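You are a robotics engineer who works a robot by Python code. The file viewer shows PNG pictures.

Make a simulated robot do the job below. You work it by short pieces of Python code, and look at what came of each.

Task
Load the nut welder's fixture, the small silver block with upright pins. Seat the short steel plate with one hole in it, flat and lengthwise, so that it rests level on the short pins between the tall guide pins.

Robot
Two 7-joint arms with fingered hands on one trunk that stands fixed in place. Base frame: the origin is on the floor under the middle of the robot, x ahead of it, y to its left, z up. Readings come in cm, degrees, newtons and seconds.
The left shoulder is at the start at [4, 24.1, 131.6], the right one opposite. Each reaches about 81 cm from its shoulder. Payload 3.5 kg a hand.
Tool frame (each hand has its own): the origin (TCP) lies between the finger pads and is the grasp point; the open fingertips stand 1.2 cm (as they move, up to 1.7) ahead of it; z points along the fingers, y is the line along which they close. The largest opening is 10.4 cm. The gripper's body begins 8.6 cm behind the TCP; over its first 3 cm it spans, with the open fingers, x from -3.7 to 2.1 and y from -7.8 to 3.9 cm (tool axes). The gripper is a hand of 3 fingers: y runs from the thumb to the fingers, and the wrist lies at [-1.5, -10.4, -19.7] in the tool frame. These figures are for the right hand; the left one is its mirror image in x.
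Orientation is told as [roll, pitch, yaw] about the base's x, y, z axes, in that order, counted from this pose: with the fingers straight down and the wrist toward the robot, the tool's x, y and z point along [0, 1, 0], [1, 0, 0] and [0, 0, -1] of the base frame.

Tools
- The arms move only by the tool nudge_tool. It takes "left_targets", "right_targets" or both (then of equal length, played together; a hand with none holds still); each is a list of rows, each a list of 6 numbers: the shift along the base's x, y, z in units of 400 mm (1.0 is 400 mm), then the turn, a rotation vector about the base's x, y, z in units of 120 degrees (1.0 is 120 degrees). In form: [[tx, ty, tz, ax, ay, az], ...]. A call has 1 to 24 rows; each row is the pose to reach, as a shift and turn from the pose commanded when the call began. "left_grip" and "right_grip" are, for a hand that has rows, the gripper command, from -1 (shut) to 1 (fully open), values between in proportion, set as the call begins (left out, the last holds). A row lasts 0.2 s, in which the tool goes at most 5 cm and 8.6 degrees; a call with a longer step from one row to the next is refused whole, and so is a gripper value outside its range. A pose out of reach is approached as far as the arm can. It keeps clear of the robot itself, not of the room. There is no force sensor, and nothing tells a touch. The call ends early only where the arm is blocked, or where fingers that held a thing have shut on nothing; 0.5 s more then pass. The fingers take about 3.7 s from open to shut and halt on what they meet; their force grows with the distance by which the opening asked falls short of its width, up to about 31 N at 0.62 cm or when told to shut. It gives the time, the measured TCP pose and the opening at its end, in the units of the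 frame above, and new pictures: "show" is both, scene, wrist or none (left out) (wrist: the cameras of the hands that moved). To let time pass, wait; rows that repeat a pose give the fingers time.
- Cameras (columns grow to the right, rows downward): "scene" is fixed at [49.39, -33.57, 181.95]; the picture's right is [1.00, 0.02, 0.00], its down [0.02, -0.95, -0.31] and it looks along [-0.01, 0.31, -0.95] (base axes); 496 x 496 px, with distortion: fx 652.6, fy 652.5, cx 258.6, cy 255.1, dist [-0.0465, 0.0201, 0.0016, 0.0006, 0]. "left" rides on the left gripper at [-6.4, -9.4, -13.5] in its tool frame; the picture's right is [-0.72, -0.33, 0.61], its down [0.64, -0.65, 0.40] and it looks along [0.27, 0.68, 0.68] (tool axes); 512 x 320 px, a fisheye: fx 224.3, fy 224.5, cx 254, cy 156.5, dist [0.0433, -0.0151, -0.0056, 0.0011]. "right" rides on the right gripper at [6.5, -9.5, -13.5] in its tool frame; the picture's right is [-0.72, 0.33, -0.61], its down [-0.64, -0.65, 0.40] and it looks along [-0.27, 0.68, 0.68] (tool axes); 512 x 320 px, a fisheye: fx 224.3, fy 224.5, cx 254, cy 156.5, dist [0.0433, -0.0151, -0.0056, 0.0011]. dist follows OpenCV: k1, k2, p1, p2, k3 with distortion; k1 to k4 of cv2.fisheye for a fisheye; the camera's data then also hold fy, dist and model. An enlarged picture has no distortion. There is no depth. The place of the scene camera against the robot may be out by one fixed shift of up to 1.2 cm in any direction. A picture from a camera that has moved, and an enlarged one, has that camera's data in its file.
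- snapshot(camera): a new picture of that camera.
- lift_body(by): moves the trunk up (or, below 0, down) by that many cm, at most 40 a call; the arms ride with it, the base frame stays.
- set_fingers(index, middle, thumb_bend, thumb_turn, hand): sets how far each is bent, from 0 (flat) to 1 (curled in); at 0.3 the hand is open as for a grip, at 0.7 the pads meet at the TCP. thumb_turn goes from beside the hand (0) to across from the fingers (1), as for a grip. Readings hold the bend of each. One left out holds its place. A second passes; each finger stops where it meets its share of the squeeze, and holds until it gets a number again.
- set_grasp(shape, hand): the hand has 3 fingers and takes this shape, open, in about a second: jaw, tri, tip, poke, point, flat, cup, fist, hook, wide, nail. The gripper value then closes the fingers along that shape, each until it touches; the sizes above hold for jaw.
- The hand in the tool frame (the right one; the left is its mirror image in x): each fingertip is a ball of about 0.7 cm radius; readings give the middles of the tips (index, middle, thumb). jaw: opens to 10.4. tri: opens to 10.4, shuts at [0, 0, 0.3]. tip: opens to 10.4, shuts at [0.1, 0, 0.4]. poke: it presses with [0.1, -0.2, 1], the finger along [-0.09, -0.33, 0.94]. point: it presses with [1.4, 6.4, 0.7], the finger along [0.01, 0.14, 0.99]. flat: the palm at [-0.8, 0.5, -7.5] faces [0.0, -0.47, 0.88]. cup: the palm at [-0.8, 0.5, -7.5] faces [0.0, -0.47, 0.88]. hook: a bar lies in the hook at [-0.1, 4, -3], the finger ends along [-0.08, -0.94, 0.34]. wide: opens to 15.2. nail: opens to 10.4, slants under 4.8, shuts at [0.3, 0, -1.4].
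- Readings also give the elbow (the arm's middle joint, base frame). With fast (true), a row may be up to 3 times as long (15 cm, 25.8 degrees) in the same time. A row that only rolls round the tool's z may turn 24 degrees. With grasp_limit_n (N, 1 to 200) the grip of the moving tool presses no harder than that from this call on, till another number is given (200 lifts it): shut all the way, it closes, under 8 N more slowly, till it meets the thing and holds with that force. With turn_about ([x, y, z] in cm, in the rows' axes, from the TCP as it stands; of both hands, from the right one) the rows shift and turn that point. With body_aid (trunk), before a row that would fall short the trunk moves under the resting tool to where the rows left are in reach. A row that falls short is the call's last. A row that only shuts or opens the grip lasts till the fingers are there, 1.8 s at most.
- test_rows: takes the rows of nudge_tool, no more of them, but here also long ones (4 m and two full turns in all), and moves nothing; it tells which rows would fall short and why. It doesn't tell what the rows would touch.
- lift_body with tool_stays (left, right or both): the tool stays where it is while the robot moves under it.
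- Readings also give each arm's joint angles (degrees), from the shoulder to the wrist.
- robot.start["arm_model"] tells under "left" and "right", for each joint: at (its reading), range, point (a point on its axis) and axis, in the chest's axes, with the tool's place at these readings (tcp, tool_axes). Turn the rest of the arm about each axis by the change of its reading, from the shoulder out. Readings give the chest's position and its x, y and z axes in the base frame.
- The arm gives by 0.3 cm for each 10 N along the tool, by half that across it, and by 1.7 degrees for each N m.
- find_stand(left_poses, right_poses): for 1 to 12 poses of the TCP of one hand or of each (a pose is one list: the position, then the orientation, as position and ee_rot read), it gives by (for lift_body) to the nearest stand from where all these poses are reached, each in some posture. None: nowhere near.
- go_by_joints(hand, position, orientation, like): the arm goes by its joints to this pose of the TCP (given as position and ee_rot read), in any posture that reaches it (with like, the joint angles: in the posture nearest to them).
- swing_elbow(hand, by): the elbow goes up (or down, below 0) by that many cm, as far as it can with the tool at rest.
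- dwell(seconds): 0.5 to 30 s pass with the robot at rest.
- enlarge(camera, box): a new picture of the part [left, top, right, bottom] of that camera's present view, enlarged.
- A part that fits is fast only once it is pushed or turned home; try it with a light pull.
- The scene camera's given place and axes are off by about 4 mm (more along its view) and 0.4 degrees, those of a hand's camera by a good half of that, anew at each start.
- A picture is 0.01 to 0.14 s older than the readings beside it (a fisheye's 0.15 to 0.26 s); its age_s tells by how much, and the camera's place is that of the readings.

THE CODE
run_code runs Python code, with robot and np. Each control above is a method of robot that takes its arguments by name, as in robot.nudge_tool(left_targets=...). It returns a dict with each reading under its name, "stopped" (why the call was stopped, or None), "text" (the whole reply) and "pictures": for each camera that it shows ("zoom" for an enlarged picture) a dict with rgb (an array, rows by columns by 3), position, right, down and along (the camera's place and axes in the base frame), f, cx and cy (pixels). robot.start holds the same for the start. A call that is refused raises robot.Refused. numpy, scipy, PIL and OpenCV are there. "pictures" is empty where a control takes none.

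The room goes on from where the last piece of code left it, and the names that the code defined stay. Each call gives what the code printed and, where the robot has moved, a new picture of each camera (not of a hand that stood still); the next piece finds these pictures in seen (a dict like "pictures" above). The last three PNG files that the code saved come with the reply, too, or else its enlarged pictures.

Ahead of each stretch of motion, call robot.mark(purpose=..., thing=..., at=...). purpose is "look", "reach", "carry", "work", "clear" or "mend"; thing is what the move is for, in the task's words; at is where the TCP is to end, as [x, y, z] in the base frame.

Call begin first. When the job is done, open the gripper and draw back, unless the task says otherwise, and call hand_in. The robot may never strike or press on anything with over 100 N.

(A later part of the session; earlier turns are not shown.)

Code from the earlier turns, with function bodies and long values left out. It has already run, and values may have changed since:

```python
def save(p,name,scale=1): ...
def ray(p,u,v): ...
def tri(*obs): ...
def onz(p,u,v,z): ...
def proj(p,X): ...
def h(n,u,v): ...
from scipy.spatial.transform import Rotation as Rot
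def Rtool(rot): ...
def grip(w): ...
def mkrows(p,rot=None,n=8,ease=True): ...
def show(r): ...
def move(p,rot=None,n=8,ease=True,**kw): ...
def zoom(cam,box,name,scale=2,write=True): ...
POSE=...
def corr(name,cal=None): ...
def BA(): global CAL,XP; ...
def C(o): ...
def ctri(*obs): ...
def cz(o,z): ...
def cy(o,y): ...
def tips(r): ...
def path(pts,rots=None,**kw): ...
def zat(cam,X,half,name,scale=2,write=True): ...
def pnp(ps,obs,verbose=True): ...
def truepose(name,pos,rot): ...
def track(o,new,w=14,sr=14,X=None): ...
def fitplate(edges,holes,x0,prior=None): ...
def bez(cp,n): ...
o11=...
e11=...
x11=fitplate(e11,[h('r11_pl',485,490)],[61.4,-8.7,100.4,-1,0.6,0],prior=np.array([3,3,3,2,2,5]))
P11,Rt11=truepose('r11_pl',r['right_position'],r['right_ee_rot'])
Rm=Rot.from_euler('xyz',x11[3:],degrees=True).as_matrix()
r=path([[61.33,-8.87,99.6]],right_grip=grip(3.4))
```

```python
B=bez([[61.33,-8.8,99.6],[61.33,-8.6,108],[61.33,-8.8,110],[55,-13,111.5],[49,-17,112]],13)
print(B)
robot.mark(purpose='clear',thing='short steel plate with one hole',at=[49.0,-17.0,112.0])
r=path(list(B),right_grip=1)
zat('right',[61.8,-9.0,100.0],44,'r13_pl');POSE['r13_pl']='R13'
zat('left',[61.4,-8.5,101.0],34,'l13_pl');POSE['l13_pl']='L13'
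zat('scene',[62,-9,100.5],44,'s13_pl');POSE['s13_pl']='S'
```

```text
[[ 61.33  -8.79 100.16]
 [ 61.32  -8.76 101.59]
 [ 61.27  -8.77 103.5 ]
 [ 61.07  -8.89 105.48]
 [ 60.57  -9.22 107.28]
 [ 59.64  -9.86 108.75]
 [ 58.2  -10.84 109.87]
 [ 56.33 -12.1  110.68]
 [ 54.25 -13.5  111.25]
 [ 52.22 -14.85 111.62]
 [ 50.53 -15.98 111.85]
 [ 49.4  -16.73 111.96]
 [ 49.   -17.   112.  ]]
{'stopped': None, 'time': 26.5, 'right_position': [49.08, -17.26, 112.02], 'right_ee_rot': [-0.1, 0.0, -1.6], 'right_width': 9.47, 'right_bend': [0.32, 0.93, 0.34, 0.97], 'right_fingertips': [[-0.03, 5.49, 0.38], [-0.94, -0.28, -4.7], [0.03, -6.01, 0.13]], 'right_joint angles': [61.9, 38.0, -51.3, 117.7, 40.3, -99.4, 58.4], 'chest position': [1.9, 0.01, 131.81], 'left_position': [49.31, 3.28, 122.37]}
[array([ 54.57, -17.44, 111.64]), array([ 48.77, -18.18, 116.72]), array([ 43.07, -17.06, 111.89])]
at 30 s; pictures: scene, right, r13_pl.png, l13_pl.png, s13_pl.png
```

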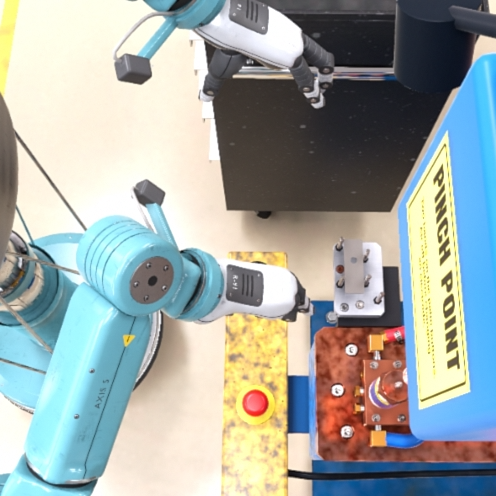

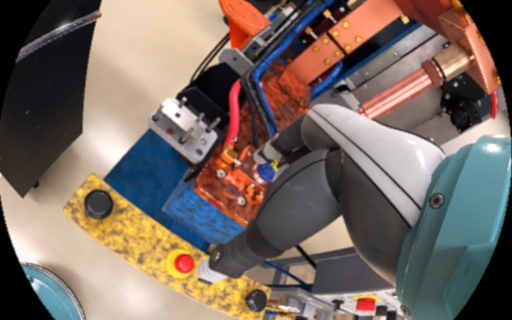

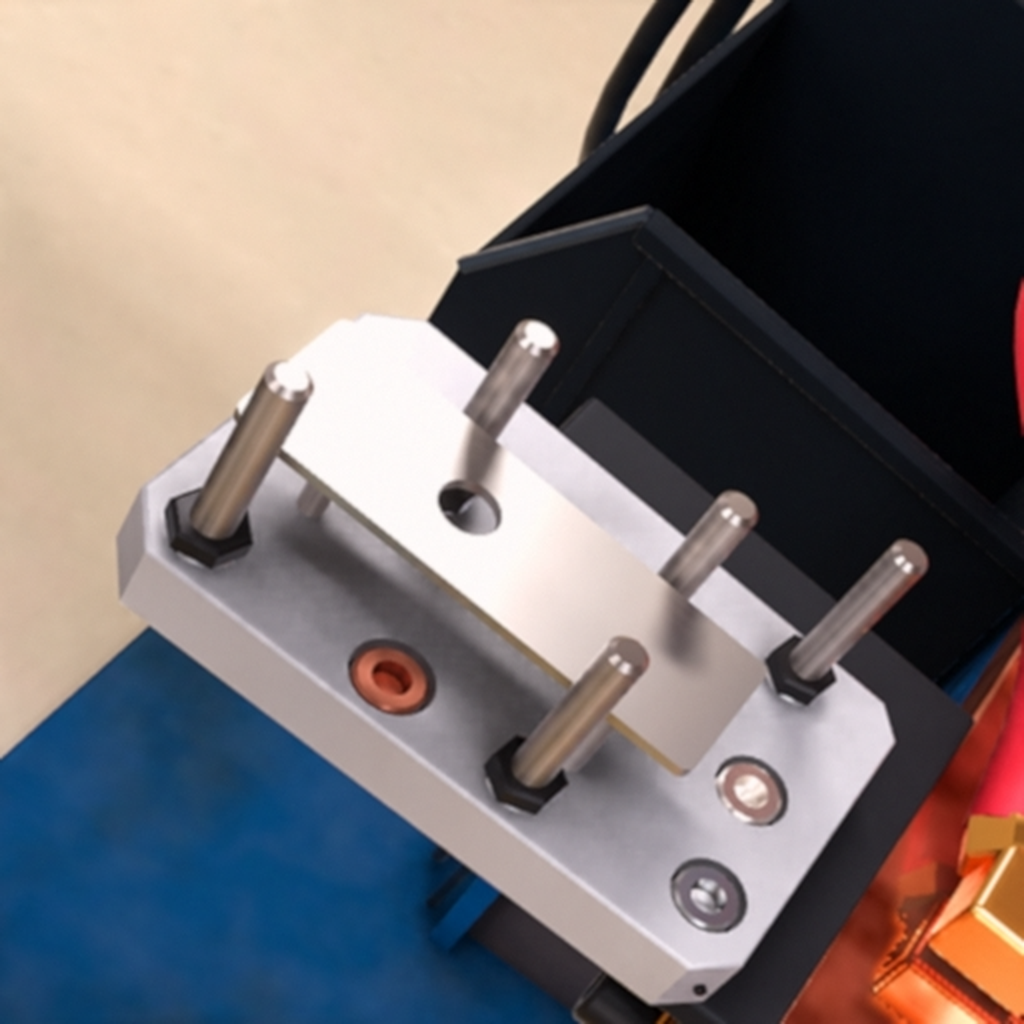

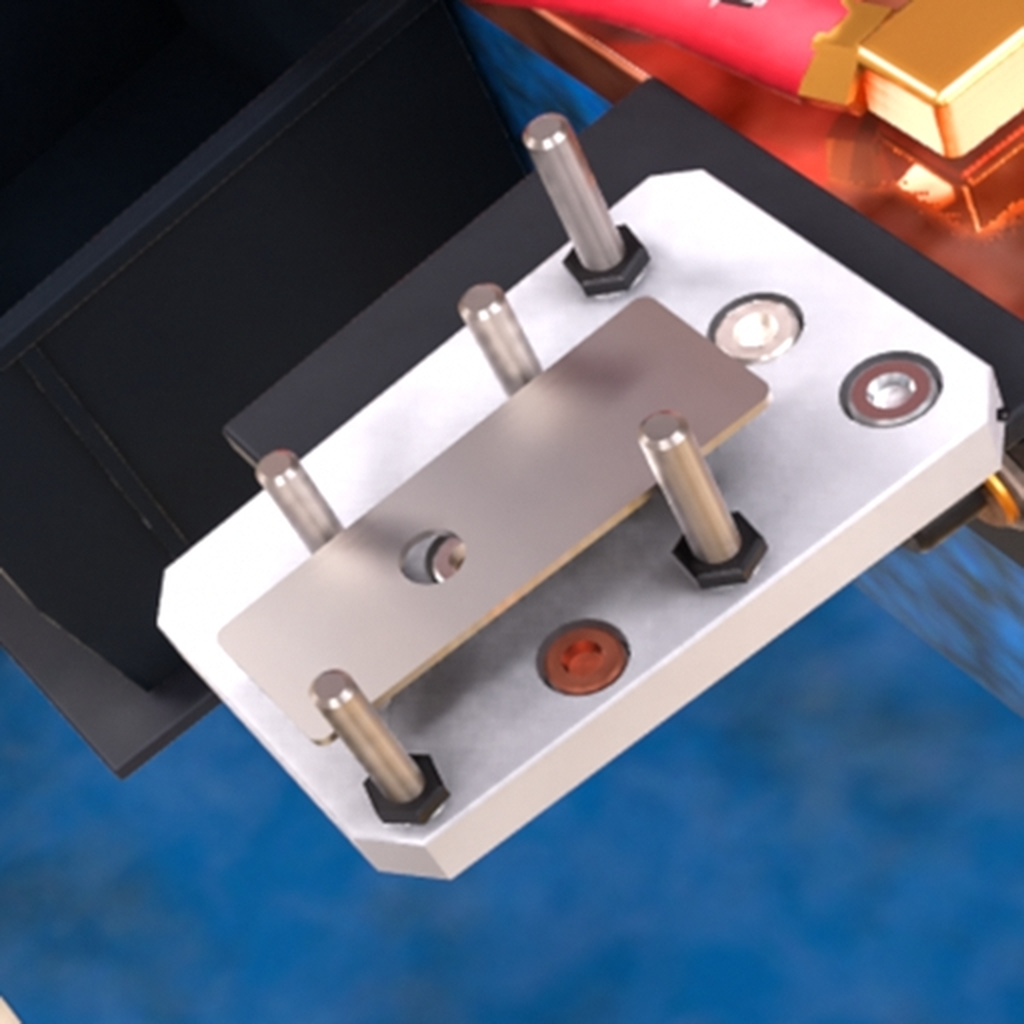

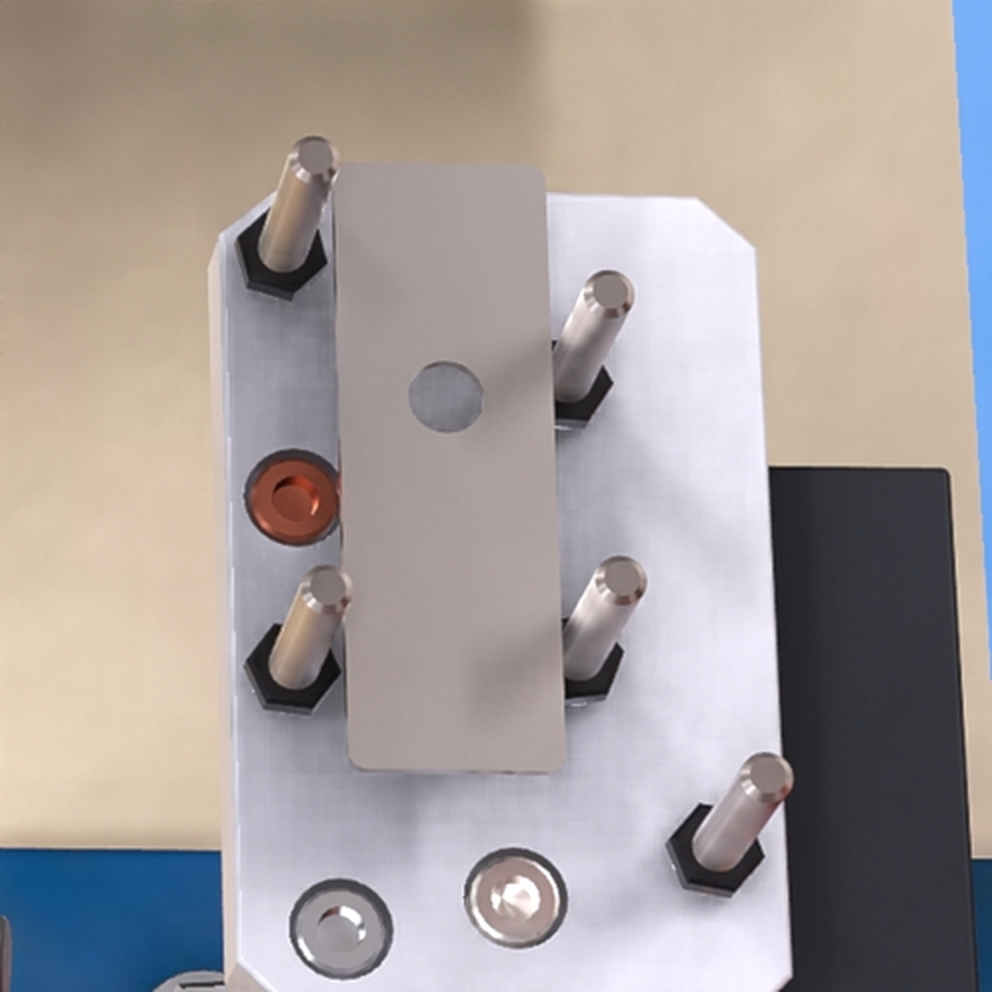

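```python
pnp('R13',[('T1',h('r13_pl',291,377)),('T2',h('r13_pl',538,335)),('T3',h('r13_pl',628,654)),('T4',h('r13_pl',738,507)),('T5',h('r13_pl',910,556)),('red',h('r13_pl',392,677)),('b2',h('r13_pl',751,791)),('b3',h('r13_pl',709,895)),('dot',h('r13_pl',699,989))])
pnp('L13',[('T1',h('l13_pl',330,684)),('T2',h('l13_pl',278,463)),('T3',h('l13_pl',663,425)),('T4',h('l13_pl',482,296)),('T5',h('l13_pl',546,127)),('red',h('l13_pl',584,657)),('b3',h('l13_pl',891,389))])
e13=[('far',h('r13_pl',500,443)),('far',h('r13_pl',660,576)),('near',h('r13_pl',285,449)),('near',h('r13_pl',572,682)),('near',h('r13_pl',672,763)),('right',h('r13_pl',700,757)),('right',h('r13_pl',762,682)),
('far',h('l13_pl',228,625)),('far',h('l13_pl',632,303)),('near',h('l13_pl',378,699)),('near',h('l13_pl',760,402)),('left',h('l13_pl',225,650)),('left',h('l13_pl',308,735)),('right',h('l13_pl',660,302)),('right',h('l13_pl',762,380)),
('far',h('s13_pl',545,180)),('far',h('s13_pl',566,755)),('right',h('s13_pl',364,767)),('right',h('s13_pl',548,770)),('near',h('s13_pl',336,220)),('near',h('s13_pl',348,748)),('left',h('s13_pl',348,162)),('left',h('s13_pl',530,165))]
x13=fitplate(e13,[h('r13_pl',470,507),h('l13_pl',434,557),h('s13_pl',446,397)],[61.4,-8.7,100.4,0,0,0])
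Rm=Rot.from_euler('xyz',x13[3:],degrees=True).as_matrix()
for k in ('S1','S2','S3','T1','T2','T3','T4'): print(k,Rm.T@(XP[k]-x13[:3]))
```

```text
R13 [-0.04 -0.08  0.06 -0.01 -0.14 -0.04] res [0.47 0.84 0.81 0.65 0.55 0.24 0.21 0.7  0.08]
L13 [-0.05  0.19 -0.04  0.02  0.05 -0.05] res [0.22 0.42 0.37 0.42 0.25 0.62 0.43]
plate [ 61.44  -8.63 100.38  -0.23   0.14  -0.19] sd [0.01 0.01 0.02 0.37 0.65 0.19] res [ 1.52  1.29  1.49  0.26 -0.1  -0.52  0.72 -1.28 -0.83 -0.95  0.12 -0.48  0.03 -0.64 -1.26 -0.72 -0.11  0.12  0.09  0.49 -0.06  0.72  0.75 -0.69
  0.81 -0.62 -0.89  0.32 -0.46]
S1 [-0.09  2.54 -0.16]
S2 [-0.77 -2.38 -0.18]
S3 [ 0.73 -1.62 -0.18]
T1 [-1.72  3.14  1.79]
T2 [1.64 1.54 1.8 ]
T3 [-1.71 -2.07  1.77]
T4 [ 1.66 -1.91  1.79]
at 30 s; pictures: none, as the robot has not moved
```

Request:
hand_in()

```text
Handed in.
```

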